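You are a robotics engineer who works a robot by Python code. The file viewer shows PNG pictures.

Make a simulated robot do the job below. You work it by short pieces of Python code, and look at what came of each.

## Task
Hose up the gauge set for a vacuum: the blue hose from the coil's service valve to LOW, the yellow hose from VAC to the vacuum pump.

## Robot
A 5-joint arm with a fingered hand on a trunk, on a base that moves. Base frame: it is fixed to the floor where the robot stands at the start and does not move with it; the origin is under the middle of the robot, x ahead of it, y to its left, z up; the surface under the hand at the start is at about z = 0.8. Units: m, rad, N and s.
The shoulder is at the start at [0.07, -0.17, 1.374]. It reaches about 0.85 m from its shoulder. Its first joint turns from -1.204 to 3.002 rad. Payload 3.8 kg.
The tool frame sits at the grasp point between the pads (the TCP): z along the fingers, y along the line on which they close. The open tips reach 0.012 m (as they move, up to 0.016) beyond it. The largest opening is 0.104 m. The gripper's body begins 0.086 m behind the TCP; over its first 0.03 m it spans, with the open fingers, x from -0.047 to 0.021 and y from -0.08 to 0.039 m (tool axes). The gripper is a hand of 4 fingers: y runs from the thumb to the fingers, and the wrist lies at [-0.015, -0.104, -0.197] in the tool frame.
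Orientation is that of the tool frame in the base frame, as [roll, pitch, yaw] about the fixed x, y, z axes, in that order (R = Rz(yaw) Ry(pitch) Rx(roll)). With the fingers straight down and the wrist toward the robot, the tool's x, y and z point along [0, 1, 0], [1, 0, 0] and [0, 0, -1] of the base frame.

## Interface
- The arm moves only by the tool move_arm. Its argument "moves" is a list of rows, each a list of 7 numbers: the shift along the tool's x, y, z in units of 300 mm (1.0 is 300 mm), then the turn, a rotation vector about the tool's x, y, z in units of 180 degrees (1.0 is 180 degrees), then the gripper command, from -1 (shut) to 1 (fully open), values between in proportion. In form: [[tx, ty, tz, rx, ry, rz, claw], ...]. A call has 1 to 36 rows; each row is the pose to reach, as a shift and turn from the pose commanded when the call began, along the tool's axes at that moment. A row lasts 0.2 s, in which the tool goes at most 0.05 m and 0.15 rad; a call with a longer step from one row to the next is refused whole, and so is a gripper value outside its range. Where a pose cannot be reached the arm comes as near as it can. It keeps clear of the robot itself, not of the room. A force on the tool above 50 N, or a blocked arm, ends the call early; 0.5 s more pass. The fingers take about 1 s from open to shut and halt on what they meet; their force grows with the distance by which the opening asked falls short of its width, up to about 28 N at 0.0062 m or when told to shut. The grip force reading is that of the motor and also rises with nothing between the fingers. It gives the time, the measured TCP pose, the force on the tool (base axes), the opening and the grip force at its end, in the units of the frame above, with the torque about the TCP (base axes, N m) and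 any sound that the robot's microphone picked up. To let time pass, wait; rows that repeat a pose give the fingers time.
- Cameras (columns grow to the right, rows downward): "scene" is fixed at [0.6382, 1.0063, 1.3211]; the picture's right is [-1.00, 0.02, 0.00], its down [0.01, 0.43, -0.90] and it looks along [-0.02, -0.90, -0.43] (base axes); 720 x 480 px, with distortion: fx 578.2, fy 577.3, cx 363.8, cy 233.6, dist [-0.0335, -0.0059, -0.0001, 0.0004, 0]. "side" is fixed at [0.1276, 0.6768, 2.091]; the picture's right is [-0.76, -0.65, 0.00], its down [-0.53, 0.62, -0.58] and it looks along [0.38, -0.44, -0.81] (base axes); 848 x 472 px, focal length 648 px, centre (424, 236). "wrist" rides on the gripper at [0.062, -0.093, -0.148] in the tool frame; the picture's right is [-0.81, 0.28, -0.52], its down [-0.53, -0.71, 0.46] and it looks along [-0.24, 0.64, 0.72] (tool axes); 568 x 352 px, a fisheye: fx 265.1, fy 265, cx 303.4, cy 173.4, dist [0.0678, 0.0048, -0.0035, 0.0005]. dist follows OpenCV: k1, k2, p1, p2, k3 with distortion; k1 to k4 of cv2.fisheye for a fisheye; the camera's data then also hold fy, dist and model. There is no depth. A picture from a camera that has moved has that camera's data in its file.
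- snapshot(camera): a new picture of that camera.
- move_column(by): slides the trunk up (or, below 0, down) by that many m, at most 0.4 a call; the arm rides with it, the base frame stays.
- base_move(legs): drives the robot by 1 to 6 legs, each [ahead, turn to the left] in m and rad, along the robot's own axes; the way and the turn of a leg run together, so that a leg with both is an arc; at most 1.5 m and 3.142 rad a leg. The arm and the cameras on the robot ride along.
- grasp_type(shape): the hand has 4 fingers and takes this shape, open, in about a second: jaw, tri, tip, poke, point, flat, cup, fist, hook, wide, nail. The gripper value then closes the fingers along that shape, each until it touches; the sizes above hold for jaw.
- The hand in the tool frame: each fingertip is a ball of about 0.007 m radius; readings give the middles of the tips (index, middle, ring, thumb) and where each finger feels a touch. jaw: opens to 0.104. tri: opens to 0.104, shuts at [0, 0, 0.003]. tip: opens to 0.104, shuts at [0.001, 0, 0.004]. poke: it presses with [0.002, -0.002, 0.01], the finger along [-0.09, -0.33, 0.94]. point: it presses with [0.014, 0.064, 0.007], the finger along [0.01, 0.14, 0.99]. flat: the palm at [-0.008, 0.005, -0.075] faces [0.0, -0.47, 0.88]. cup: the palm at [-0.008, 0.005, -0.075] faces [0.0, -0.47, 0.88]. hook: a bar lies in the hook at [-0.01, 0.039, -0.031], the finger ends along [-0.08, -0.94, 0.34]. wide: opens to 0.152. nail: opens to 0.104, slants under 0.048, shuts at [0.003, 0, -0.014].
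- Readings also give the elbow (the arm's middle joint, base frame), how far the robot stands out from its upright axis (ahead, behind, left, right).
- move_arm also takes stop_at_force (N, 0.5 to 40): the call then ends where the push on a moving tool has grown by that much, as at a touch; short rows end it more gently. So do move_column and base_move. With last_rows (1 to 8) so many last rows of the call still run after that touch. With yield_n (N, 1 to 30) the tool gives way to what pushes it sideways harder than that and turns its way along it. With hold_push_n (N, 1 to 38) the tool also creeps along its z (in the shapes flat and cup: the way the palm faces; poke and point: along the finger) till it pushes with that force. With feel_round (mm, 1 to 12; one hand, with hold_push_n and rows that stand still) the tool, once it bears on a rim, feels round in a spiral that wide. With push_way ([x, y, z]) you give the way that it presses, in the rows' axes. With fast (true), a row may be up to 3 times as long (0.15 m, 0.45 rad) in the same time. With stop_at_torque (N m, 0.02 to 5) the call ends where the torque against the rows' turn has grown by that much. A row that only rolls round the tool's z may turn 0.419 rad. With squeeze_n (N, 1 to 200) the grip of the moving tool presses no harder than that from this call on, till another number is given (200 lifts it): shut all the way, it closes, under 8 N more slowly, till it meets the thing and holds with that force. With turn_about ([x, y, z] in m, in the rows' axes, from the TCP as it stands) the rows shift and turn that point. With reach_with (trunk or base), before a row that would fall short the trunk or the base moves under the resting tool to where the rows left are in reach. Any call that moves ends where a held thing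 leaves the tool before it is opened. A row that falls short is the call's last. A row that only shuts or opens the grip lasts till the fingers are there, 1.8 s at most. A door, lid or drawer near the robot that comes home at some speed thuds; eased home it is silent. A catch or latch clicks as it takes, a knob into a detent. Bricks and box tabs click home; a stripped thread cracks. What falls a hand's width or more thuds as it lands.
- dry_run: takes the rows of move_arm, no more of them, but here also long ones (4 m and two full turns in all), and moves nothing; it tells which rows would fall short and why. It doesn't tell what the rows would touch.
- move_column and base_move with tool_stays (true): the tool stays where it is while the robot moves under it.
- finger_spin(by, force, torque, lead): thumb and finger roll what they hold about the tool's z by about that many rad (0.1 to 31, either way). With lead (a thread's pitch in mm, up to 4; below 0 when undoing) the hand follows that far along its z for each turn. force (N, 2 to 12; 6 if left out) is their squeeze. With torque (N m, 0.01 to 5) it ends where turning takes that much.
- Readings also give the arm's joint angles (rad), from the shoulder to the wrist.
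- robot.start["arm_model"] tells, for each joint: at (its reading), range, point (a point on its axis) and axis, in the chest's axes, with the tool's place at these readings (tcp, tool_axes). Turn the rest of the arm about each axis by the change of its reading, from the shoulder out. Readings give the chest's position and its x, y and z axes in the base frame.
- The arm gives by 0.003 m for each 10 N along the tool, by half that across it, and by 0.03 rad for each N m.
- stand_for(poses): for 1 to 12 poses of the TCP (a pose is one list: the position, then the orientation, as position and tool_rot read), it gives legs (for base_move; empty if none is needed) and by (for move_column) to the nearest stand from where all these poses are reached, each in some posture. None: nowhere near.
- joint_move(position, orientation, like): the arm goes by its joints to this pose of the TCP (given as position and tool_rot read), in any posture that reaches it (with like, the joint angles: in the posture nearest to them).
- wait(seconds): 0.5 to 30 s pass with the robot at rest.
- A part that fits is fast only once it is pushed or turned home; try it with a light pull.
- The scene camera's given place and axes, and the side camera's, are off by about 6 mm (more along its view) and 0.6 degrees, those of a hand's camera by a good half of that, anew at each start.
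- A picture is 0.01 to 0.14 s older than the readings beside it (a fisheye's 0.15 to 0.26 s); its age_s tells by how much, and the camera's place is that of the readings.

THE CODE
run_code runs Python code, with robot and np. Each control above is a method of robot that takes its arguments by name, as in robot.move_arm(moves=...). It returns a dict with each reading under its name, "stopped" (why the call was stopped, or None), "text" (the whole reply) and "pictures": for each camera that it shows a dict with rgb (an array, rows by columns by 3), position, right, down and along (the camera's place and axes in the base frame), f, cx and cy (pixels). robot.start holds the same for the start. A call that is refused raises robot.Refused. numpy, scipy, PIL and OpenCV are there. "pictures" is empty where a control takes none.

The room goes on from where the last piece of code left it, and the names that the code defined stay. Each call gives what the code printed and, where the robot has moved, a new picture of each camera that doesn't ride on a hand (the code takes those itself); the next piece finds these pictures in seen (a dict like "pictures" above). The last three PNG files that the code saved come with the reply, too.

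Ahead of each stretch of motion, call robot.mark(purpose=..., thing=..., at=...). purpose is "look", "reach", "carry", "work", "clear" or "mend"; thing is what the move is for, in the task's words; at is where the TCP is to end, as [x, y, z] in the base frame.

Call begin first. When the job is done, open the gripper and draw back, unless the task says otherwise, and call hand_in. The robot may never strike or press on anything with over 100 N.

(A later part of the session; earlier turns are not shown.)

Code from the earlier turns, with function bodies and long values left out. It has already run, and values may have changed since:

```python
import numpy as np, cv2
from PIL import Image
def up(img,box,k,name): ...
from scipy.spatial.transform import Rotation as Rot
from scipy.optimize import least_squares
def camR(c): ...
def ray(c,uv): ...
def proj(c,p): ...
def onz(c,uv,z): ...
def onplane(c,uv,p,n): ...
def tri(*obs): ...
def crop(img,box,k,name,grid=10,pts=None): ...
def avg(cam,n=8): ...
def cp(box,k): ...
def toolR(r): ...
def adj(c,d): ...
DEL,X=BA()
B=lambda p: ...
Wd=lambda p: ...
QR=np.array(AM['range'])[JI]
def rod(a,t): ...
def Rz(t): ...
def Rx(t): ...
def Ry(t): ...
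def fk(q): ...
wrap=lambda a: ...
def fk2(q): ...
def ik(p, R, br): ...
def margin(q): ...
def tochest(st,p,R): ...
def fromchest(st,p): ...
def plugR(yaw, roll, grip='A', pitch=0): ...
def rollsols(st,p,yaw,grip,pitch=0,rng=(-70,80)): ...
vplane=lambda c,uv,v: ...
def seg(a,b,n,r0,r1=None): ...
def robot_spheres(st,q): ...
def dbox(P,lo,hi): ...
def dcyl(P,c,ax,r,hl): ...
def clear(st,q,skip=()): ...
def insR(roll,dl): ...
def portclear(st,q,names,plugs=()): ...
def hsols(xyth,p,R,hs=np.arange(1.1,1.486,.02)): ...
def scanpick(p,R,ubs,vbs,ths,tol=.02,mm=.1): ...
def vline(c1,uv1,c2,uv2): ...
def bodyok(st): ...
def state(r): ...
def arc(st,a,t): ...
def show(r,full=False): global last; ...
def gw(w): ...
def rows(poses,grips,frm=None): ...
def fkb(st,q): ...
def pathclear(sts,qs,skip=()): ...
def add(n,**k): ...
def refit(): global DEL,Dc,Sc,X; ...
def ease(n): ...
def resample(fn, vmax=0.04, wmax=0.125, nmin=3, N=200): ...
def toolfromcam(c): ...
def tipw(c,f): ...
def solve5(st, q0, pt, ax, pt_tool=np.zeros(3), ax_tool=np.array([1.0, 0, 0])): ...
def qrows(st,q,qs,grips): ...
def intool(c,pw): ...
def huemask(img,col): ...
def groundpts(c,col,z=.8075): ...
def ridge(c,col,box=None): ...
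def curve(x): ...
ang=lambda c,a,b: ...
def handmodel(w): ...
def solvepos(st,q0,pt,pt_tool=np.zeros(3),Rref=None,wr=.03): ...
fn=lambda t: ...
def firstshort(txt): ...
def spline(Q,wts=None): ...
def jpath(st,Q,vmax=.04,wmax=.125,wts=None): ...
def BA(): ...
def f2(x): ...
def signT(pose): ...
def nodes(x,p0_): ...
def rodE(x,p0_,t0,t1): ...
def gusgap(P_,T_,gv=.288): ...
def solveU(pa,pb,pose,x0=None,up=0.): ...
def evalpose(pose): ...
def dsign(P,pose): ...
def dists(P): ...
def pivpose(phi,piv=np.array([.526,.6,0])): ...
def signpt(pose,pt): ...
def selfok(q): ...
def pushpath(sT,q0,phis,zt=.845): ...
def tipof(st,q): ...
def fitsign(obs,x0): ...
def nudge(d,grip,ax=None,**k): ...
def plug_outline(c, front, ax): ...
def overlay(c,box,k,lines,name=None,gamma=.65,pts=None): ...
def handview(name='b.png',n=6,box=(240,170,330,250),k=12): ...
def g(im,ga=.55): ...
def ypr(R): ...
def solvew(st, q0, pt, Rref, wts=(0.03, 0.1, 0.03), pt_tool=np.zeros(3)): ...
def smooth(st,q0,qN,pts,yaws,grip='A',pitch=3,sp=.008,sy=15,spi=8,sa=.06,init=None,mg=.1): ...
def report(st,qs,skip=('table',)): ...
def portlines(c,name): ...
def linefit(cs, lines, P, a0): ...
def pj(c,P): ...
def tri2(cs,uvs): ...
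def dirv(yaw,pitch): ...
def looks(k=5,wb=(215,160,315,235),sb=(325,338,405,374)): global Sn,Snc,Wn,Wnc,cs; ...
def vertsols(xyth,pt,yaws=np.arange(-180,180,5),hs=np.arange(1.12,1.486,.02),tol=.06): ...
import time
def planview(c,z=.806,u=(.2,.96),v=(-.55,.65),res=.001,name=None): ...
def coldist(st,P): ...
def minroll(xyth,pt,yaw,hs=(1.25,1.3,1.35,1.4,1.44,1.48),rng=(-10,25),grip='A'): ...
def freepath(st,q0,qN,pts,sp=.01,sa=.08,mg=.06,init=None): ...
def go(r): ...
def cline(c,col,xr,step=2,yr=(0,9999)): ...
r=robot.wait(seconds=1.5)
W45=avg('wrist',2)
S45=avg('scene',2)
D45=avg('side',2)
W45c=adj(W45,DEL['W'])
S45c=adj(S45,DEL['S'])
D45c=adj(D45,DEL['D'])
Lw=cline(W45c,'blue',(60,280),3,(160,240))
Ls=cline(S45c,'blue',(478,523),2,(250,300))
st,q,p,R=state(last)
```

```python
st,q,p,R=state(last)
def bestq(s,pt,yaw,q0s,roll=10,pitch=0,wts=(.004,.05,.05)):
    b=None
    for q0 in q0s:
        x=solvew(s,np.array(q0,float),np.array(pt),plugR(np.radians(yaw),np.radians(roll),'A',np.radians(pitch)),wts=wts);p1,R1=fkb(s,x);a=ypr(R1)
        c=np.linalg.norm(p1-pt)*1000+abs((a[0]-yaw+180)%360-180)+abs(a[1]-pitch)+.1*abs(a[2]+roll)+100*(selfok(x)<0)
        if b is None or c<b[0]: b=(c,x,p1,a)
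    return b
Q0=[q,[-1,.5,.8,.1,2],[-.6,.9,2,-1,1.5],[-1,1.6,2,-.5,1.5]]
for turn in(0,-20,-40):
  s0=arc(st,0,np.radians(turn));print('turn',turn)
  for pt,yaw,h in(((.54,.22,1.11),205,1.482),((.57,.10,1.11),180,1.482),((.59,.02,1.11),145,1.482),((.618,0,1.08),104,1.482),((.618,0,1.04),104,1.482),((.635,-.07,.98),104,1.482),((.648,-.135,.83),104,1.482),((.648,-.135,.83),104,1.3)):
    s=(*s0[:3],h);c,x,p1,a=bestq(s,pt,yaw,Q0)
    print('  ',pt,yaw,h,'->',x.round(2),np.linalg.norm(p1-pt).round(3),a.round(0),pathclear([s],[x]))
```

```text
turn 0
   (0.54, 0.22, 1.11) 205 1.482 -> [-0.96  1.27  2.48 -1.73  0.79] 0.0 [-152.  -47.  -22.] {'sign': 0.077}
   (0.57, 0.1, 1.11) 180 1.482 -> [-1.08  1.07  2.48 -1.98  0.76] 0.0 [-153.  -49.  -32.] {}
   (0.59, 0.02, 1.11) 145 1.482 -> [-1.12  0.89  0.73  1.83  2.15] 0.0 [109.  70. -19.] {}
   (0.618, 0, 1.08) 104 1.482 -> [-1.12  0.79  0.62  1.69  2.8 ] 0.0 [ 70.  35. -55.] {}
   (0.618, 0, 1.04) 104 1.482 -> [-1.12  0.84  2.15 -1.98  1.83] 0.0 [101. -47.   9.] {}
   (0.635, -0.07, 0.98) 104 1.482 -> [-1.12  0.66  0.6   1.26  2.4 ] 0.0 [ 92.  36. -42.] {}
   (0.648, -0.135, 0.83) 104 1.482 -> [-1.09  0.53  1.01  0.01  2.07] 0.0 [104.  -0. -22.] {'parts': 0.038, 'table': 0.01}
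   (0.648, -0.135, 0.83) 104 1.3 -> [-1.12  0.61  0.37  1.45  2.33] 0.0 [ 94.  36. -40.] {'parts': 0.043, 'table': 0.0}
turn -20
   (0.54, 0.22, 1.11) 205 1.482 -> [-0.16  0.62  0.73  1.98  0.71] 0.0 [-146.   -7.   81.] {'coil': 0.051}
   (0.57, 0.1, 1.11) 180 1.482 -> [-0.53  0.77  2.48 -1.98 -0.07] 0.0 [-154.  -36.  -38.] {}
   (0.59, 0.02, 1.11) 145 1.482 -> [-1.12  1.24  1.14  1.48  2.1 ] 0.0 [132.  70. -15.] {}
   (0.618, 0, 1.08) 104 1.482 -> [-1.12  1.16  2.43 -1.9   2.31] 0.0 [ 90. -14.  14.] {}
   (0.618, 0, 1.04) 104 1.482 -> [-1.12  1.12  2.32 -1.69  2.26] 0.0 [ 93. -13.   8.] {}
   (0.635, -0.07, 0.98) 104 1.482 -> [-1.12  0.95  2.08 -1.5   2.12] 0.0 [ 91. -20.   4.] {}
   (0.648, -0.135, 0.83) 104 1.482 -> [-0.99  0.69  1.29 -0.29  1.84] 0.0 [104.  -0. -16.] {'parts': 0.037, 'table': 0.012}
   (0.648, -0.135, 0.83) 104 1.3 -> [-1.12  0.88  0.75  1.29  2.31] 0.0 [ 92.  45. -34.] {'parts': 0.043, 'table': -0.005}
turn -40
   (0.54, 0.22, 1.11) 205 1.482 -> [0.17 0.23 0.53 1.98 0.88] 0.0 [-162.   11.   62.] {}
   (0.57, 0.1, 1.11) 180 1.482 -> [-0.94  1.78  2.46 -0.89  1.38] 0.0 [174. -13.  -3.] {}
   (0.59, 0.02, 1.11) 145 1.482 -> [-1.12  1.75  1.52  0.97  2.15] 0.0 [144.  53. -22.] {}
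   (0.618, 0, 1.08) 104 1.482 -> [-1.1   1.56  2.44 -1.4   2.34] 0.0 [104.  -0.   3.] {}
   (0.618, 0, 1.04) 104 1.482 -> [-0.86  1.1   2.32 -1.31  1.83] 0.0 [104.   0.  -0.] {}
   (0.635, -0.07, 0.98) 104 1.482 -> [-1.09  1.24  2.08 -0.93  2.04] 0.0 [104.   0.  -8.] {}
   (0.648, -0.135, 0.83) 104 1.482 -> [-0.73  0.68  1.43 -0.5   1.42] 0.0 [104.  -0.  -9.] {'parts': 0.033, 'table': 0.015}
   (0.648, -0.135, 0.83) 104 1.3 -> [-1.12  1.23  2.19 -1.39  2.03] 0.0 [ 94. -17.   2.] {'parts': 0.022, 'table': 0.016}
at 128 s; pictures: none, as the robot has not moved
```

```python
st,q,p,R=state(last)
def track(s,q0,way,wts=(.004,.05,.03),n=6,roll=0,verbose=True,reg=.02):
    qq=np.array(q0,float);out=[];p0,R0=fkb(s,qq);a0=ypr(R0);cur=np.r_[p0,a0[0],a0[1]]
    for w in way:
        w=np.array(w,float);w[3]=cur[3]+(w[3]-cur[3]+180)%360-180
        for t in np.linspace(0,1,n+1)[1:]:
            g_=cur+(w-cur)*t;Rr=plugR(np.radians(g_[3]),np.radians(roll),'A',np.radians(g_[4]));qp=qq.copy()
            def res(x):
                p_,R_=fkb(s,x);return np.r_[(p_-g_[:3])/.01,np.array(wts)*30*Rot.from_matrix(Rr.T@R_).as_rotvec(),reg*30*(x-qp)*.3]
            qq=least_squares(res,np.clip(qq,QR[:,0]+.041,QR[:,1]-.041),bounds=(QR[:,0]+.04,QR[:,1]-.04)).x;out.append(qq)
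        cur=w
    if verbose: report(s,out[1::2])
    return out
_=track(st,q,[(.53,.25,1.02,209,0),(.54,.23,1.11,205,0),(.57,.10,1.11,180,0)],wts=(.02,.1,.05))
```

```text
[-1.11  1.38  1.65  0.2   1.08] [0.522 0.262 0.969] [-142.    5.   -4.] self 1.33 {'sign': 0.052, 'gus0': 0.072}
[-0.74  0.89  1.02  1.28  0.57] [0.526 0.256 0.995] [-132.   -3.   42.] self 0.85 {'coil': 0.078}
[-0.47  0.74  0.6   1.78  0.54] [0.53 0.25 1.02] [-135.   -7.   62.] self 0.71 {'sign': 0.079, 'coil': 0.038}
[-0.42  0.76  0.52  1.97  0.53] [0.534 0.243 1.05 ] [-133.  -10.   67.] self 0.75 {'coil': 0.033}
[-0.53  0.85  0.67  1.97  0.47] [0.537 0.237 1.079] [-125.  -15.   64.] self 0.82 {'coil': 0.045}
[-0.65  0.97  0.8   1.97  0.4 ] [0.54  0.23  1.109] [-117.  -19.   59.] self 0.93 {'coil': 0.077}
[-0.82  1.01  0.87  1.97  0.22] [0.55  0.187 1.109] [-113.  -23.   54.] self 0.97 {}
[-0.98  1.03  0.91  1.97  0.03] [0.56  0.143 1.108] [-110.  -27.   48.] self 0.98 {}
[-1.11  1.02  0.93  1.97 -0.13] [0.57  0.1   1.108] [-109.  -30.   44.] self 0.97 {}
at 128 s; pictures: none, as the robot has not moved
```

```python
st,q,p,R=state(last)
A=track(st,q,[(.47,.135,.95,208,0)],wts=(.02,.1,.05),n=8)
for turn in(-48,-60):
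    sb=arc(st,0,np.radians(turn));print('turn',turn,fkb(sb,A[-1])[0],ypr(fkb(sb,A[-1])[1]),pathclear([arc(st,0,np.radians(a)) for a in np.linspace(0,turn,12)],[A[-1]]*12))
    p0,R0=fkb(sb,A[-1])
    Bq=track(sb,A[-1],[(p0[0]+.02,p0[1]+.01,1.06,148,0),(.68,-.22,1.09,125,0),(.82,-.29,1.08,92,0)],wts=(.015,.08,.05),n=8)
```

```text
[-1.07  1.19  1.79 -0.08  0.99] [0.506 0.234 0.947] [-151.    0.   -5.] self 1.14 {'sign': 0.054, 'gus0': 0.061}
[-1.11  1.14  1.95 -0.38  1.  ] [0.494 0.201 0.947] [-157.   -4.  -11.] self 1.09 {'sign': 0.05, 'gus0': 0.066}
[-1.11  1.02  2.06 -0.62  0.92] [0.482 0.168 0.948] [-161.   -8.  -15.] self 0.97 {'sign': 0.046, 'gus0': 0.079}
[-1.11  0.9   2.14 -0.78  0.81] [0.47  0.135 0.949] [-163.  -10.  -18.] self 0.85 {'sign': 0.05}
turn -48 [ 0.5203 -0.1663  0.9495] [148.9647 -10.0876 -18.2277] {'sign': 0.05, 'parts': 0.071}
[-1.11  0.96  2.26 -0.99  0.92] [ 0.525 -0.164  0.977] [145. -14. -20.] self 0.91 {}
[-1.11  1.02  2.36 -1.18  1.01] [ 0.53  -0.161  1.004] [142. -18. -21.] self 0.97 {}
[-1.11  1.09  2.45 -1.34  1.11] [ 0.535 -0.158  1.032] [138. -22. -20.] self 1.04 {}
[-1.11  1.15  2.47 -1.42  1.2 ] [ 0.547 -0.157  1.045] [135. -24. -18.] self 1.10 {}
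[-1.11  1.24  2.47 -1.58  1.42] [ 0.577 -0.172  1.064] [122. -31. -12.] self 1.19 {}
[-1.11  1.29  2.43 -1.69  1.68] [ 0.61  -0.187  1.074] [104. -32.  -2.] self 1.24 {}
[-1.11  1.33  2.36 -1.77  1.96] [ 0.645 -0.203  1.082] [ 85. -29.  10.] self 1.28 {}
[-1.11  1.35  2.27 -1.83  2.23] [ 0.68  -0.219  1.089] [ 70. -20.  22.] self 1.30 {}
[-1.11  1.36  2.15 -1.8   2.44] [ 0.715 -0.236  1.087] [ 61. -11.  28.] self 1.31 {}
[-1.11  1.37  2.03 -1.73  2.56] [ 0.75  -0.254  1.084] [57. -5. 33.] self 1.32 {}
[-1.11  1.39  1.9  -1.64  2.63] [ 0.785 -0.272  1.082] [56. -2. 35.] self 1.34 {}
[-1.11  1.41  1.77 -1.52  2.66] [ 0.82 -0.29  1.08] [56. -1. 36.] self 1.36 {}
turn -60 [ 0.4928 -0.24    0.9495] [136.9647 -10.0876 -18.2277] {'sign': 0.05, 'parts': 0.071}
[-1.11  0.96  2.26 -0.98  0.87] [ 0.498 -0.237  0.977] [136. -14. -20.] self 0.91 {}
[-1.11  1.02  2.36 -1.15  0.91] [ 0.503 -0.235  1.004] [136. -18. -22.] self 0.97 {}
[-1.11  1.08  2.45 -1.3   0.95] [ 0.508 -0.232  1.032] [136. -22. -22.] self 1.03 {}
[-1.11  1.15  2.47 -1.36  1.02] [ 0.519 -0.232  1.044] [134. -24. -21.] self 1.10 {}
[-1.11  1.32  2.47 -1.43  1.28] [ 0.557 -0.228  1.062] [126. -28. -15.] self 1.27 {}
[-1.11  1.45  2.44 -1.5   1.59] [ 0.596 -0.224  1.074] [111. -28.  -6.] self 1.40 {}
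[-1.11  1.55  2.38 -1.52  1.88] [ 0.638 -0.222  1.082] [ 97. -25.   4.] self 1.50 {}
[-1.11  1.62  2.3  -1.53  2.13] [ 0.68  -0.219  1.089] [ 87. -19.  12.] self 1.57 {}
[-1.11  1.64  2.2  -1.51  2.3 ] [ 0.715 -0.237  1.087] [ 78. -14.  18.] self 1.59 {}
[-1.11  1.64  2.08 -1.45  2.42] [ 0.75  -0.254  1.084] [73. -9. 22.] self 1.59 {}
[-1.11  1.65  1.96 -1.36  2.5 ] [ 0.785 -0.272  1.082] [70. -6. 24.] self 1.60 {}
[-1.11  1.66  1.82 -1.23  2.54] [ 0.82 -0.29  1.08] [69. -4. 25.] self 1.61 {}
at 128 s; pictures: none, as the robot has not moved
```

```python
for turn in(-72,-82):
    sb=arc(st,0,np.radians(turn));print('turn',turn,fkb(sb,A[-1])[0],ypr(fkb(sb,A[-1])[1]),pathclear([arc(st,0,np.radians(a)) for a in np.linspace(0,turn,16)],[A[-1]]*16),min(bodyok(arc(st,0,np.radians(a))) for a in np.linspace(0,turn,16)))
    p0,R0=fkb(sb,A[-1])
    Bq=track(sb,A[-1],[(.55,-.17,.99,135,0),(.62,-.14,1.07,130,0),(.72,-.2,1.085,115,0),(.82,-.29,1.08,92,0)],wts=(.015,.08,.05),n=8)
```

```text
turn -72 [ 0.4506 -0.3063  0.9495] [124.9647 -10.0876 -18.2277] {'sign': 0.05, 'parts': 0.071} 0.033117786394385895
[-1.07  0.93  2.16 -0.7   0.81] [ 0.475 -0.272  0.96 ] [128.  -7. -13.] self 0.88 {}
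[-1.02  0.93  2.16 -0.62  0.79] [ 0.5   -0.238  0.97 ] [130.  -5.  -7.] self 0.88 {}
[-0.96  0.92  2.14 -0.5   0.77] [ 0.525 -0.204  0.98 ] [132.  -3.   1.] self 0.87 {}
[-0.88  0.87  2.1  -0.35  0.73] [ 0.55 -0.17  0.99] [135.  -0.   9.] self 0.83 {}
[-0.86  0.96  2.15 -0.43  0.83] [ 0.567 -0.163  1.01 ] [134.  -0.   9.] self 0.91 {}
[-0.84  1.05  2.19 -0.5   0.94] [ 0.585 -0.155  1.03 ] [132.  -0.   9.] self 1.00 {}
[-0.82  1.14  2.22 -0.55  1.05] [ 0.602 -0.148  1.05 ] [131.   0.   9.] self 1.10 {}
[-0.79  1.23  2.25 -0.59  1.16] [ 0.62 -0.14  1.07] [130.   0.   9.] self 1.19 {}
[-0.81  1.37  2.2  -0.6   1.34] [ 0.645 -0.155  1.074] [126.   0.   7.] self 1.33 {}
[-0.85  1.55  2.15 -0.59  1.56] [ 0.67  -0.17   1.077] [122.  -0.   4.] self 1.50 {}
[-0.86  1.63  2.11 -0.63  1.71] [ 0.695 -0.185  1.081] [117.  -1.   4.] self 1.58 {}
[-0.84  1.61  2.06 -0.66  1.74] [ 0.72  -0.2    1.085] [112.  -2.   6.] self 1.57 {}
[-0.83  1.6   1.98 -0.64  1.8 ] [ 0.745 -0.222  1.084] [106.  -2.   8.] self 1.56 {}
[-0.83  1.61  1.89 -0.59  1.88] [ 0.77  -0.245  1.082] [102.  -1.   8.] self 1.57 {}
[-0.92  1.75  1.77 -0.51  2.09] [ 0.795 -0.268  1.081] [98.  0.  6.] self 1.70 {}
[-1.01  1.85  1.67 -0.47  2.3 ] [ 0.82 -0.29  1.08] [92.  0.  6.] self 1.80 {'wall': 0.079}
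turn -82 [ 0.4055 -0.3539  0.9495] [114.9647 -10.0876 -18.2277] {'sign': 0.05, 'parts': 0.071} 0.033117786394385895
[-1.04  0.87  2.17 -0.68  0.71] [ 0.442 -0.308  0.96 ] [120.  -7. -10.] self 0.82 {}
[-0.96  0.81  2.15 -0.51  0.6 ] [ 0.478 -0.262  0.97 ] [125.  -5.   0.] self 0.76 {}
[-0.87  0.71  2.06 -0.22  0.49] [ 0.514 -0.216  0.98 ] [128.  -3.  15.] self 0.66 {}
[-0.75  0.52  1.91  0.1   0.41] [ 0.55 -0.17  0.99] [127.   0.  33.] self 0.48 {}
[-0.72  0.57  1.95  0.06  0.45] [ 0.567 -0.163  1.01 ] [128.   0.  34.] self 0.53 {}
[-0.69  0.61  2.   -0.02  0.49] [ 0.585 -0.155  1.03 ] [128.   0.  34.] self 0.57 {}
[-0.65  0.65  2.05 -0.09  0.53] [ 0.602 -0.148  1.05 ] [128.   0.  34.] self 0.61 {}
[-0.61  0.67  2.09 -0.16  0.57] [ 0.62 -0.14  1.07] [127.   0.  35.] self 0.64 {}
[-0.56  0.75  2.09 -0.26  0.66] [ 0.645 -0.155  1.074] [124.   0.  32.] self 0.71 {}
[-0.52  0.8   2.06 -0.33  0.74] [ 0.67  -0.17   1.078] [121.  -0.  30.] self 0.76 {}
[-0.47  0.83  2.03 -0.38  0.8 ] [ 0.695 -0.185  1.081] [117.  -0.  29.] self 0.80 {}
[-0.42  0.85  1.98 -0.41  0.85] [ 0.72  -0.2    1.085] [114.  -0.  29.] self 0.84 {}
[-0.36  0.86  1.93 -0.47  0.89] [ 0.745 -0.223  1.084] [108.  -0.  28.] self 0.90 {}
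[-0.3   0.85  1.86 -0.53  0.92] [ 0.77  -0.245  1.082] [103.  -0.  27.] self 0.95 {}
[-0.23  0.84  1.79 -0.58  0.94] [ 0.795 -0.268  1.081] [97. -0. 27.] self 0.98 {}
[-0.15  0.81  1.7  -0.63  0.94] [ 0.82 -0.29  1.08] [91. -0. 26.] self 0.95 {}
at 128 s; pictures: none, as the robot has not moved
```

```python
sb=arc(st,0,np.radians(-76))
Bq=track(sb,A[-1],[(.50,-.26,1.04,135,0),(.56,-.18,1.08,138,0),(.66,-.18,1.085,125,0),(.75,-.24,1.085,108,0),(.82,-.31,1.08,92,0)],wts=(.015,.08,.05),n=6,roll=-14)
robot.mark(purpose='mend',thing='blue hose, back onto the bench',at=[float(x) for x in Wd([.83,-.425,.83])])
mv=qrows(st,q,jpath(st,[q,A[3],A[7]],vmax=.03,wmax=.1),-1)
d=robot.dry_run(moves=mv)['text'];print(len(mv),d)
```

```text
[-1.11  1.02  2.25 -0.86  0.91] [ 0.456 -0.304  0.98 ] [122. -10. -17.] self 0.97 {}
[-1.11  1.17  2.34 -0.93  1.01] [ 0.478 -0.282  1.01 ] [125. -11. -15.] self 1.12 {}
[-1.11  1.36  2.42 -0.99  1.15] [ 0.5   -0.259  1.04 ] [128. -12. -14.] self 1.31 {}
[-1.11  1.55  2.43 -0.91  1.32] [ 0.52  -0.233  1.053] [130.  -9. -12.] self 1.50 {}
[-1.08  1.68  2.42 -0.84  1.44] [ 0.54  -0.206  1.066] [132.  -6. -10.] self 1.63 {}
[-1.01  1.69  2.4  -0.74  1.44] [ 0.56 -0.18  1.08] [135.  -3.  -5.] self 1.64 {}
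[-0.95  1.66  2.33 -0.68  1.48] [ 0.593 -0.18   1.081] [131.  -3.  -2.] self 1.61 {}
[-0.88  1.59  2.24 -0.58  1.47] [ 0.627 -0.18   1.083] [128.  -1.   3.] self 1.55 {}
[-0.76  1.37  2.16 -0.52  1.31] [ 0.66  -0.18   1.085] [125.   0.  11.] self 1.33 {}
[-0.73  1.38  2.09 -0.53  1.39] [ 0.69  -0.2    1.085] [119.  -0.  11.] self 1.34 {}
[-0.68  1.35  2.02 -0.53  1.41] [ 0.72  -0.22   1.085] [114.  -0.  13.] self 1.31 {}
[-0.6   1.27  1.94 -0.54  1.4 ] [ 0.75  -0.24   1.085] [108.   0.  16.] self 1.24 {}
[-0.55  1.24  1.86 -0.55  1.4 ] [ 0.773 -0.263  1.083] [103.   0.  18.] self 1.20 {}
[-0.49  1.19  1.78 -0.56  1.39] [ 0.797 -0.287  1.082] [97.  0. 19.] self 1.15 {}
[-0.41  1.13  1.7  -0.58  1.36] [ 0.82 -0.31  1.08] [92.  0. 21.] self 1.13 {}
7 every row is in reach
fingertips at the last pose, as now bent (base frame): [[0.442, 0.187, 0.941], [0.459, 0.195, 0.944], [0.457, 0.209, 1.015], [0.456, 0.172, 0.949]]
at 128 s; pictures: scene, side
```

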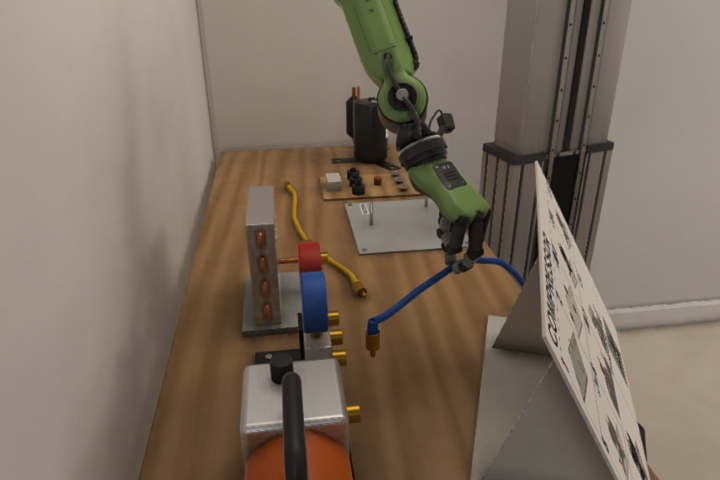

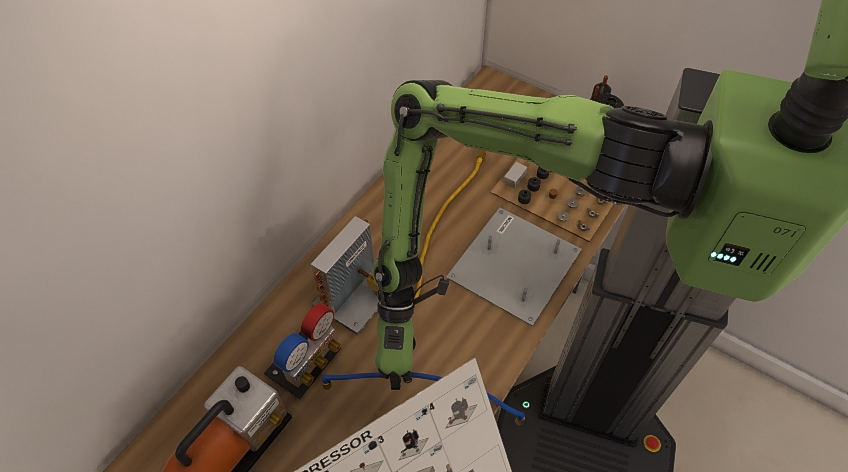

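```python
st,q,p,R=go(robot.move_arm(moves=mv))
c_=pathclear([arc(st,0,np.radians(a)) for a in np.linspace(0,-76,16)],[q]*16);print(c_);assert min(c_.values())>.03
st,q,p,R=go(robot.base_move(legs=[[0,float(np.radians(-76))]]))
W46=avg('wrist',2);Image.fromarray(cv2.resize(g(W46['rgb'],.8),None,fx=2,fy=2,interpolation=cv2.INTER_CUBIC)).save('c.png')
```

```text
t 130.1 stopped None | base [ 0.1571 -0.0724] hd 105.8 h 1.4791 q [-1.119  0.918  2.145 -0.777  0.831]
  tcp [0.4718 0.1372 0.9495] x [-0.9421 -0.2864 -0.1741] y [-0.2228  0.9232 -0.3131] F [ 0.1446  0.3861 -1.3   ] M [ 0.0241 -0.0531 -0.03  ] w 0.0 gf 14.5
   fingertips: [[0.0111, 0.0056, 0.0047], [-0.0091, 0.0048, 0.0041], [-0.025, -0.0048, -0.0651], [0.0013, -0.0161, 0.006]]
   joints allow a turn about the tool's z of: [0.0, 0.0]
   stops so far: 1
{'sign': 0.051, 'parts': 0.07}
t 133.9 stopped None | base [ 0.1558 -0.0747] hd 28.0 h 1.4799 q [-1.121  0.92   2.147 -0.775  0.834]
  tcp [ 0.4281 -0.3365  0.9504] x [-0.4806  0.8597 -0.1731] y [ 0.8542  0.4143 -0.3141] F [-0.5307 -0.2415 -1.9   ] M [-0.0122 -0.0187 -0.02  ] w 0.0 gf 14.9
   fingertips: [[0.0111, 0.0056, 0.0047], [-0.0091, 0.0048, 0.0041], [-0.025, -0.0048, -0.0651], [0.0013, -0.0161, 0.006]]
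   stops so far: 1
at 134 s; pictures: scene, side, c.png
```

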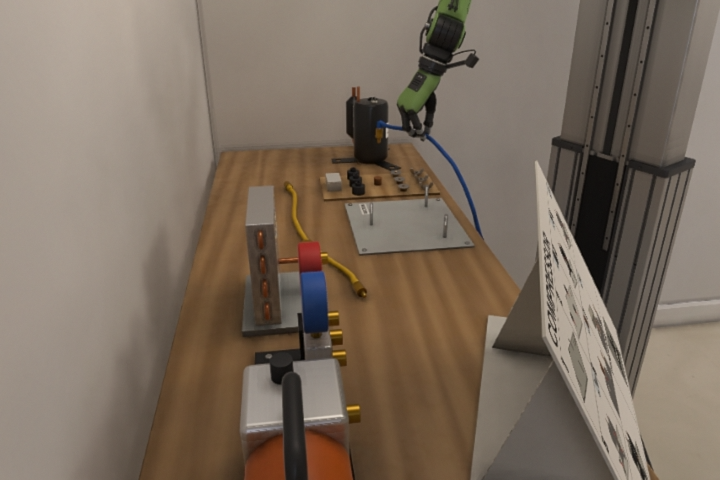

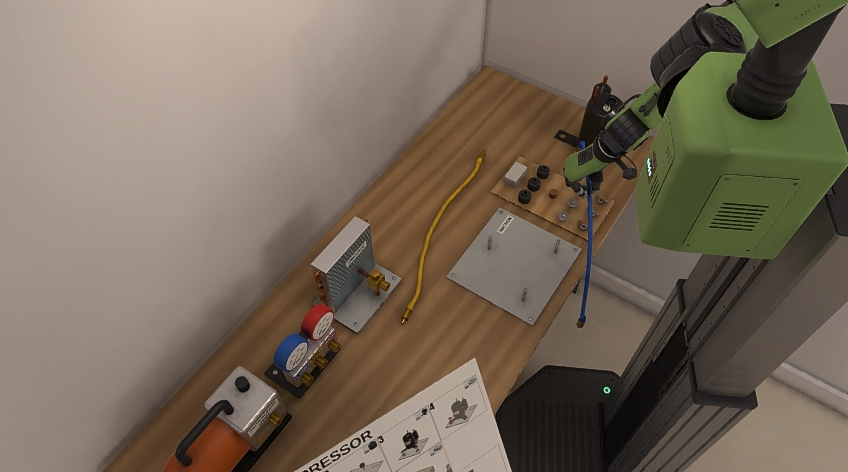

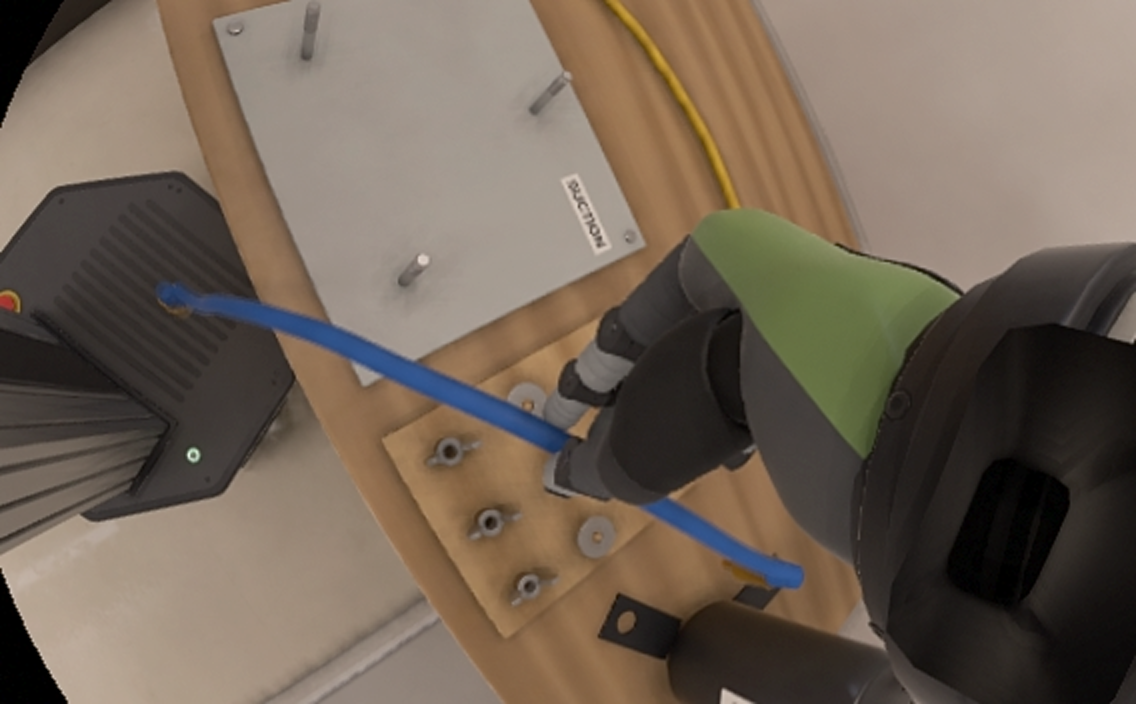

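```python
st,q,p,R=state(last)
W46c=adj(W46,DEL['W']);Dc_=adj(seen['side'],DEL['D'])
Fp,e=tri2([Dc_,W46c],[(583,318),(85,148)]);print('F pivot',Fp,e,Fp-p)
def track(s,q0,way,wts=(.004,.05,.03),n=6,roll=0,verbose=True,reg=.02,q2max=9):
    qq=np.array(q0,float);out=[];p0,R0=fkb(s,qq);a0=ypr(R0);cur=np.r_[p0,a0[0],a0[1]]
    for w in way:
        w=np.array(w,float);w[3]=cur[3]+(w[3]-cur[3]+180)%360-180
        for t in np.linspace(0,1,n+1)[1:]:
            g_=cur+(w-cur)*t;Rr=plugR(np.radians(g_[3]),np.radians(roll),'A',np.radians(g_[4]));qp=qq.copy()
            def res(x):
                p_,R_=fkb(s,x);return np.r_[(p_-g_[:3])/.01,np.array(wts)*30*Rot.from_matrix(Rr.T@R_).as_rotvec(),reg*30*(x-qp)*.3,5*max(0,x[1]-q2max)]
            qq=least_squares(res,np.clip(qq,QR[:,0]+.041,QR[:,1]-.041),bounds=(QR[:,0]+.04,QR[:,1]-.04)).x;out.append(qq)
        cur=w
    if verbose: report(s,out[1::2])
    return out
Bq=track(st,q,[(.50,-.27,1.04,128,-4),(.555,-.20,1.09,132,0),(.66,-.18,1.095,124,0),(.75,-.24,1.09,108,0),(.82,-.31,1.085,92,0)],wts=(.01,.08,.05),n=6,roll=-14,q2max=1.15)
```

```text
F pivot [ 0.3026 -0.1717  0.7183] [ 2.06  0.61  1.04 -0.72] [-0.1255  0.1648 -0.2321]
[-1.11  1.03  2.25 -0.88  0.95] [ 0.451 -0.315  0.98 ] [119. -10. -17.] self 0.98 {}
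[-1.1   1.16  2.35 -0.95  1.04] [ 0.475 -0.292  1.01 ] [121. -11. -14.] self 1.11 {}
[-1.01  1.16  2.44 -1.09  1.02] [ 0.5  -0.27  1.04] [120. -14. -11.] self 1.11 {}
[-0.96  1.17  2.47 -1.09  1.02] [ 0.518 -0.246  1.056] [120. -12.  -7.] self 1.12 {}
[-0.91  1.21  2.47 -1.02  1.07] [ 0.539 -0.222  1.069] [121. -10.  -2.] self 1.16 {}
[-0.86  1.23  2.47 -0.95  1.09] [ 0.558 -0.198  1.084] [122.  -7.   2.] self 1.18 {}
[-0.77  1.16  2.44 -0.96  1.08] [ 0.59  -0.193  1.091] [118.  -7.   7.] self 1.12 {}
[-0.7   1.16  2.34 -0.84  1.11] [ 0.625 -0.186  1.093] [117.  -4.  11.] self 1.12 {}
[-0.65  1.16  2.23 -0.67  1.12] [ 0.66  -0.18   1.095] [119.  -2.  16.] self 1.12 {}
[-0.6   1.16  2.16 -0.68  1.18] [ 0.69  -0.2    1.093] [114.  -2.  17.] self 1.12 {}
[-0.56  1.16  2.07 -0.65  1.22] [ 0.72  -0.22   1.092] [109.  -1.  18.] self 1.13 {}
[-0.51  1.15  1.96 -0.58  1.25] [ 0.75 -0.24  1.09] [106.  -0.  20.] self 1.12 {}
[-0.48  1.15  1.88 -0.56  1.29] [ 0.773 -0.263  1.088] [103.  -0.  21.] self 1.12 {}
[-0.42  1.11  1.8  -0.57  1.28] [ 0.797 -0.287  1.087] [97.  0. 22.] self 1.11 {}
[-0.34  1.07  1.71 -0.59  1.26] [ 0.82  -0.31   1.085] [92.  0. 23.] self 1.13 {}
at 134 s; pictures: none, as the robot has not moved
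```

```python
st,q,p,R=state(last)
A1=track(st,q,[(.475,-.292,1.01,121,-10)],wts=(.01,.08,.05),n=4,roll=-5,q2max=1.15)
sb=arc(st,-.11,0);print(sb,fkb(sb,A1[-1])[0])
Bq=track(sb,A1[-1],[(.46,-.26,1.085,128,-2),(.53,-.19,1.11,132,2),(.65,-.18,1.115,122,3),(.745,-.24,1.11,106,3),(.82,-.31,1.10,88,2)],wts=(.01,.08,.05),n=6,roll=-14,q2max=1.15)
print(pathclear([(*sb[:3],h) for h in np.linspace(1.48,1.21,8)],[Bq[-1]]*8))
```

```text
[-1.11  1.03  2.26 -0.88  0.94] [ 0.451 -0.315  0.98 ] [119. -10. -17.] self 0.98 {}
[-1.09  1.15  2.35 -0.96  1.05] [ 0.475 -0.292  1.01 ] [120. -11. -14.] self 1.10 {}
(np.float64(0.05875650975005181), np.float64(-0.12643508274536422), np.float64(0.48942293292625144), np.float64(1.4798999999999998)) [ 0.3779 -0.3437  1.01  ]
[-1.01  1.16  2.42 -1.04  1.06] [ 0.405 -0.316  1.035] [118. -11.  -9.] self 1.11 {}
[-0.92  1.16  2.47 -1.07  1.05] [ 0.433 -0.288  1.06 ] [118. -11.  -4.] self 1.11 {}
[-0.85  1.2   2.47 -1.01  1.09] [ 0.462 -0.259  1.081] [119.  -8.   2.] self 1.15 {}
[-0.78  1.16  2.45 -0.94  1.06] [ 0.483 -0.236  1.093] [120.  -6.   7.] self 1.12 {}
[-0.73  1.16  2.39 -0.77  1.06] [ 0.507 -0.213  1.101] [124.  -3.  12.] self 1.12 {}
[-0.68  1.15  2.3  -0.53  1.05] [ 0.53 -0.19  1.11] [130.   1.  19.] self 1.12 {}
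[-0.58  1.06  2.17 -0.38  1.  ] [ 0.57  -0.187  1.112] [129.   2.  26.] self 1.02 {}
[-0.46  0.92  2.06 -0.31  0.91] [ 0.61  -0.183  1.113] [126.   3.  33.] self 0.89 {}
[-0.34  0.81  1.94 -0.26  0.83] [ 0.65  -0.18   1.115] [122.   3.  38.] self 0.87 {}
[-0.28  0.81  1.88 -0.31  0.87] [ 0.682 -0.2    1.113] [117.   3.  37.] self 0.93 {}
[-0.21  0.8   1.8  -0.36  0.88] [ 0.713 -0.22   1.112] [112.   3.  36.] self 0.94 {}
[-0.13  0.78  1.71 -0.39  0.88] [ 0.745 -0.24   1.11 ] [106.   3.  36.] self 0.92 {}
[-0.05  0.77  1.63 -0.47  0.88] [ 0.77  -0.263  1.107] [100.   3.  34.] self 0.91 {}
[ 0.03  0.75  1.54 -0.53  0.87] [ 0.795 -0.287  1.103] [94.  2. 32.] self 0.89 {}
[ 0.13  0.73  1.43 -0.59  0.84] [ 0.82 -0.31  1.1 ] [88.  2. 30.] self 0.87 {}
{'comp': 0.078, 'parts': 0.054, 'table': 0.008}
at 134 s; pictures: none, as the robot has not moved
```

```python
for leg in((-.15,10),(-.17,16)):
    sb=arc(st,leg[0],np.radians(leg[1]));print(leg,np.round(sb,3),fkb(sb,A1[-1])[0],ypr(fkb(sb,A1[-1])[1]))
    Bq=track(sb,A1[-1],[(.46,-.24,1.085,130,-2),(.53,-.185,1.11,130,2),(.65,-.18,1.115,120,3),(.745,-.24,1.11,105,3),(.82,-.31,1.10,88,2)],wts=(.012,.08,.05),n=6,roll=-8,q2max=1.3)
    print(pathclear([(*sb[:3],h) for h in np.linspace(1.48,1.21,8)],[Bq[-1]]*8))
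```

```text
(-0.15, 10) [ 0.03  -0.156  0.664  1.48 ] [ 0.3823 -0.3149  1.01  ] [129.5443 -10.8965 -14.2616]
[-1.07  1.3   2.4  -1.    1.24] [ 0.408 -0.29   1.035] [127. -10. -11.] self 1.25 {}
[-0.98  1.31  2.45 -1.08  1.27] [ 0.434 -0.265  1.06 ] [124. -10.  -6.] self 1.26 {}
[-0.89  1.32  2.47 -1.11  1.32] [ 0.461 -0.239  1.083] [121.  -9.  -0.] self 1.27 {}
[-0.82  1.31  2.45 -1.07  1.33] [ 0.483 -0.221  1.093] [120.  -7.   4.] self 1.26 {}
[-0.76  1.31  2.4  -0.98  1.34] [ 0.507 -0.203  1.101] [121.  -5.   7.] self 1.27 {}
[-0.71  1.31  2.34 -0.87  1.35] [ 0.53  -0.185  1.11 ] [123.  -2.  11.] self 1.27 {}
[-0.65  1.31  2.23 -0.74  1.38] [ 0.57  -0.183  1.111] [122.   0.  15.] self 1.27 {}
[-0.59  1.28  2.08 -0.55  1.36] [ 0.61  -0.182  1.113] [124.   3.  19.] self 1.25 {}
[-0.44  1.11  1.97 -0.51  1.22] [ 0.65  -0.18   1.115] [120.   3.  25.] self 1.09 {}
[-0.39  1.1   1.89 -0.51  1.24] [ 0.682 -0.2    1.113] [115.   3.  26.] self 1.12 {}
[-0.33  1.06  1.8  -0.52  1.23] [ 0.713 -0.22   1.112] [110.   3.  27.] self 1.14 {}
[-0.25  1.02  1.69 -0.52  1.2 ] [ 0.745 -0.24   1.11 ] [105.   3.  28.] self 1.16 {}
[-0.18  0.99  1.61 -0.56  1.19] [ 0.77  -0.263  1.107] [99.  3. 28.] self 1.13 {}
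[-0.09  0.95  1.5  -0.59  1.16] [ 0.795 -0.287  1.103] [94.  2. 28.] self 1.09 {}
[ 0.01  0.92  1.38 -0.61  1.11] [ 0.82 -0.31  1.1 ] [88.  2. 27.] self 1.06 {}
{'comp': 0.049, 'parts': 0.059, 'table': 0.008}
(-0.17, 16) [ 0.019 -0.174  0.769  1.48 ] [ 0.3855 -0.2953  1.01  ] [135.5443 -10.8965 -14.2616]
[-1.08  1.3   2.4  -1.05  1.28] [ 0.41  -0.277  1.035] [130. -11. -11.] self 1.25 {}
[-0.99  1.31  2.45 -1.18  1.35] [ 0.435 -0.258  1.06 ] [124. -13.  -6.] self 1.26 {}
[-0.91  1.33  2.47 -1.24  1.42] [ 0.462 -0.239  1.081] [118. -12.  -1.] self 1.28 {}
[-0.83  1.31  2.46 -1.23  1.43] [ 0.483 -0.221  1.093] [116. -10.   3.] self 1.27 {}
[-0.77  1.31  2.42 -1.17  1.44] [ 0.507 -0.203  1.101] [116.  -8.   6.] self 1.27 {}
[-0.71  1.31  2.37 -1.09  1.45] [ 0.53  -0.185  1.11 ] [116.  -5.  10.] self 1.27 {}
[-0.66  1.31  2.27 -1.01  1.49] [ 0.57  -0.183  1.111] [114.  -3.  13.] self 1.27 {}
[-0.6   1.31  2.15 -0.89  1.51] [ 0.61  -0.181  1.113] [113.  -1.  16.] self 1.28 {}
[-0.55  1.31  2.   -0.7   1.51] [ 0.65  -0.18   1.115] [115.   1.  19.] self 1.27 {}
[-0.53  1.31  1.9  -0.65  1.54] [ 0.682 -0.2    1.113] [112.   2.  20.] self 1.27 {}
[-0.5   1.3   1.78 -0.55  1.56] [ 0.713 -0.22   1.112] [110.   3.  21.] self 1.27 {}
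[-0.41  1.22  1.68 -0.54  1.49] [ 0.745 -0.24   1.11 ] [106.   3.  23.] self 1.23 {}
[-0.33  1.16  1.59 -0.56  1.45] [ 0.77  -0.263  1.107] [100.   3.  25.] self 1.23 {}
[-0.24  1.1   1.49 -0.59  1.39] [ 0.795 -0.287  1.103] [94.  2. 26.] self 1.24 {}
[-0.13  1.05  1.37 -0.61  1.33] [ 0.82 -0.31  1.1 ] [88.  2. 26.] self 1.19 {}
{'comp': 0.03, 'parts': 0.062, 'table': 0.009}
at 134 s; pictures: none, as the robot has not moved
```

```python
st,q,p,R=state(last)
st,q,p,R=go(robot.move_arm(moves=qrows(st,q,jpath(st,[q,A1[1],A1[3]],vmax=.03,wmax=.1),-1)))
st,q,p,R=go(robot.base_move(legs=[[-.13,float(np.radians(9))]]))
Bq=track(st,q,[(.465,-.25,1.085,128,-2),(.53,-.19,1.11,130,2),(.65,-.18,1.115,120,3),(.745,-.24,1.11,105,3),(.82,-.31,1.10,88,2)],wts=(.015,.08,.05),n=6,roll=-4,reg=.03)
qs=jpath(st,[q]+Bq[2::3],vmax=.035,wmax=.1);mv=qrows(st,q,qs,-1);print(len(mv),robot.dry_run(moves=mv)['text'])
```

```text
t 138.9 stopped None | base [ 0.1562 -0.0743] hd 28.0 h 1.4799 q [-1.094  1.15   2.349 -0.963  1.045]
  tcp [ 0.4761 -0.2902  1.0088] x [-0.4839  0.8536 -0.1928] y [ 0.8657  0.4348 -0.2481] F [ 1.2489  0.3609 -1.4   ] M [-0.0167 -0.0585  0.02  ] w 0.0 gf 15.1
   fingertips: [[0.0111, 0.0056, 0.0047], [-0.0091, 0.0048, 0.0041], [-0.025, -0.0048, -0.0651], [0.0013, -0.0161, 0.006]]
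   joints allow a turn about the tool's z of: [0.0, 0.0]
   stops so far: 1
t 140.8 stopped None | base [ 0.0421 -0.1457] hd 36.9 h 1.4799 q [-1.094  1.152  2.347 -0.956  1.051]
  tcp [ 0.3912 -0.3126  1.009 ] x [-0.6073  0.7717 -0.1889] y [ 0.7899  0.5611 -0.2473] F [ 0.3207  0.1648 -1.2   ] M [-0.0179 -0.0684 -0.08  ] w 0.0 gf 15.3
   fingertips: [[0.0111, 0.0056, 0.0047], [-0.0091, 0.0048, 0.0041], [-0.025, -0.0048, -0.0651], [0.0013, -0.0161, 0.006]]
   stops so far: 1
[-1.11  1.39  2.4  -0.98  1.32] [ 0.416 -0.291  1.034] [126. -10. -12.] self 1.34 {}
[-1.1   1.56  2.44 -1.06  1.54] [ 0.44 -0.27  1.06] [123. -10. -10.] self 1.51 {}
[-1.05  1.66  2.47 -1.12  1.66] [ 0.466 -0.249  1.083] [120. -11.  -5.] self 1.61 {}
[-0.96  1.6   2.45 -1.07  1.62] [ 0.487 -0.23   1.093] [120.  -8.  -1.] self 1.55 {}
[-0.9   1.61  2.41 -0.98  1.63] [ 0.508 -0.21   1.101] [121.  -5.   2.] self 1.56 {}
[-0.85  1.63  2.36 -0.85  1.64] [ 0.53 -0.19  1.11] [124.  -2.   5.] self 1.58 {}
[-0.8   1.63  2.23 -0.69  1.68] [ 0.57  -0.187  1.112] [124.   0.   7.] self 1.59 {}
[-0.86  1.89  2.06 -0.48  1.95] [ 0.61  -0.183  1.113] [124.   3.   3.] self 1.84 {}
[-0.94  2.09  1.92 -0.38  2.22] [ 0.65  -0.18   1.115] [120.   3.  -0.] self 2.05 {}
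[-0.96  2.09  1.82 -0.35  2.28] [ 0.682 -0.2    1.113] [115.   3.   1.] self 2.04 {}
[-1.    2.11  1.7  -0.3   2.38] [ 0.713 -0.22   1.112] [110.   3.   1.] self 2.06 {}
[-1.06  2.14  1.58 -0.24  2.49] [ 0.745 -0.24   1.11 ] [105.   3.   1.] self 2.09 {}
[-1.11  2.15  1.48 -0.24  2.59] [ 0.77  -0.263  1.107] [99.  2.  3.] self 2.10 {}
[-1.11  2.12  1.44 -0.28  2.64] [ 0.789 -0.289  1.113] [94.  3.  6.] self 2.07 {}
[-1.11  2.08  1.39 -0.28  2.67] [ 0.805 -0.313  1.12 ] [90.  4.  8.] self 2.03 {}
19 every row is in reach
fingertips at the last pose, as now bent (base frame): [[0.841, -0.207, 1.116], [0.843, -0.227, 1.115], [0.827, -0.25, 1.181], [0.822, -0.219, 1.112]]
at 143 s; pictures: scene, side
```

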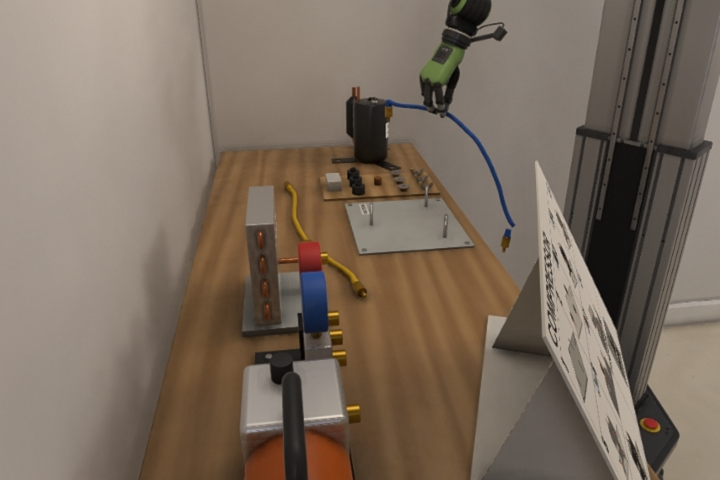

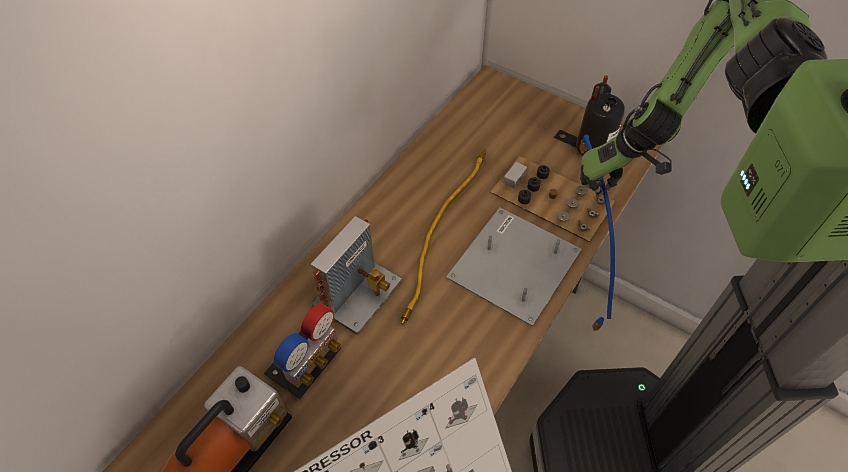

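```python
r=robot.move_arm(moves=mv);st,q,p,R=show(r)
W47=avg('wrist',1);Image.fromarray(cv2.resize(g(W47['rgb'],.8),None,fx=2,fy=2,interpolation=cv2.INTER_CUBIC)).save('c.png')
```

```text
t 150.6 stopped None | base [ 0.0437 -0.147 ] hd 36.9 h 1.4813 q [-1.115  2.086  1.381 -0.269  2.67 ]
  tcp [ 0.8078 -0.3129  1.1191] x [0.0072 0.9973 0.0729] y [ 0.9913 -0.0167  0.1309] F [ 1.2262  0.1622 -0.5   ] M [-0.0508 -0.0043  0.    ] w 0.0 gf 14.6
   fingertips: [[0.0111, 0.0056, 0.0047], [-0.0091, 0.0048, 0.0041], [-0.025, -0.0048, -0.0651], [0.0, -0.0151, 0.0048]]
   joints allow a turn about the tool's z of: [0.0, 0.0]
   stops so far: 1
at 151 s; pictures: scene, side, c.png
```

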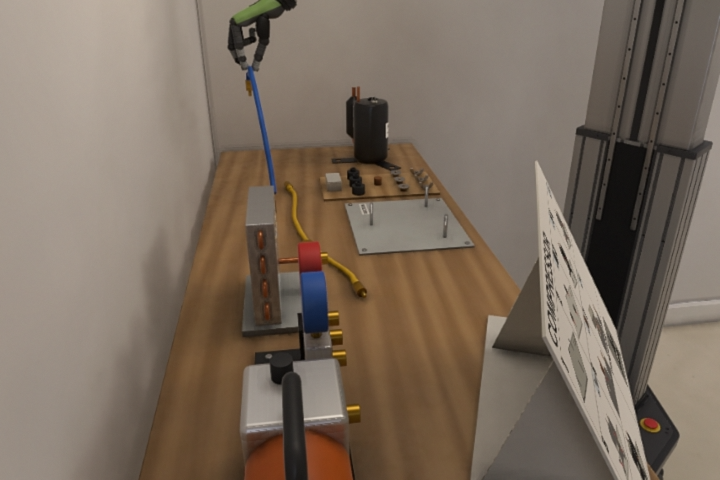

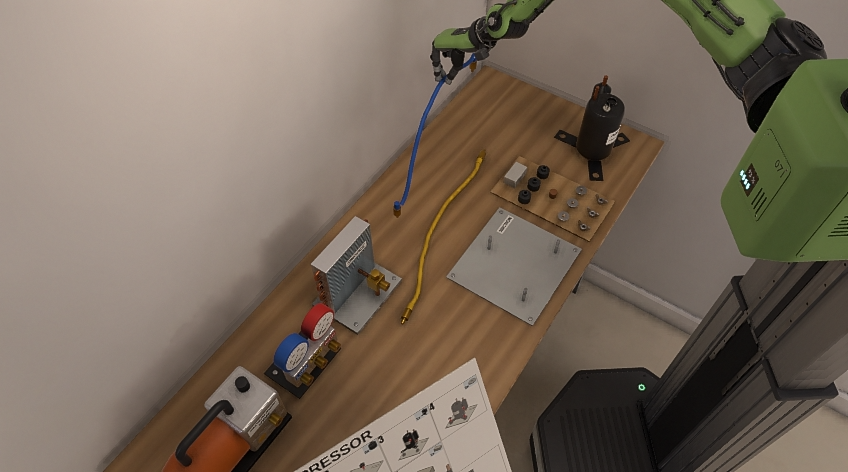

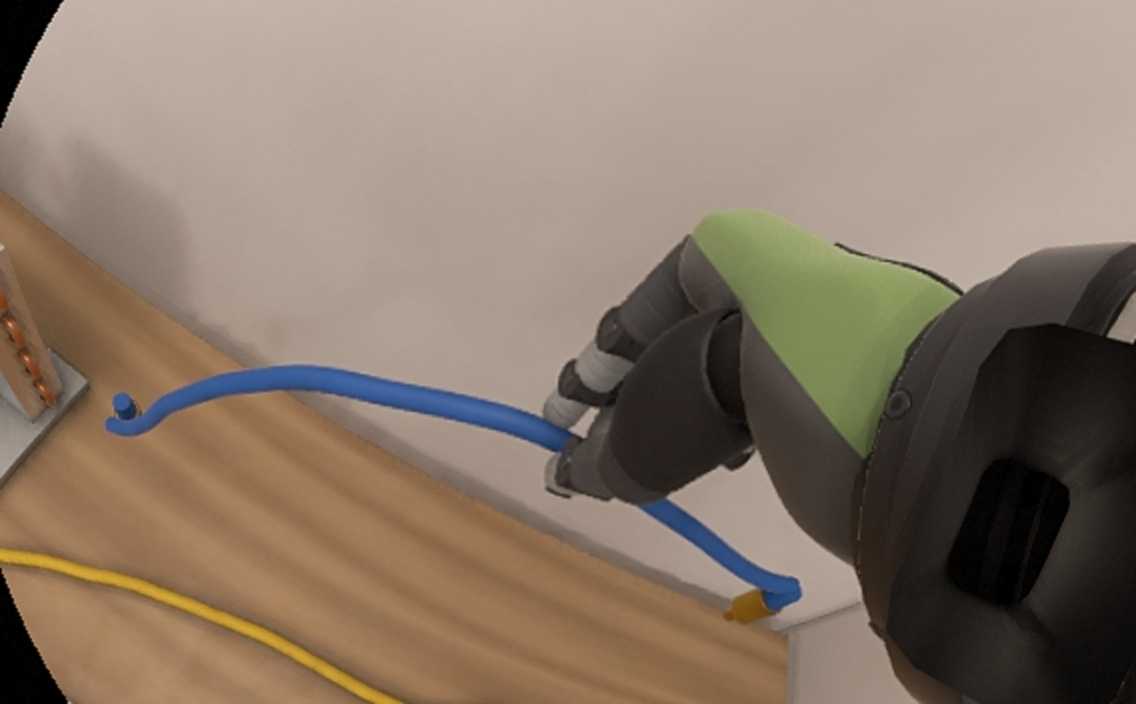

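```python
W48=avg('wrist',3);D48=avg('side',3);W48c=adj(W48,DEL['W']);D48c=adj(D48,DEL['D'])
a=crop(g(W48['rgb'],.7),(30,175,110,235),9,None);b=crop(g(D48['rgb'],.7),(360,180,440,240),9,None)
Image.fromarray(np.hstack([a,b])).save('a.png')
```

```text
at 154 s; pictures: a.png
```

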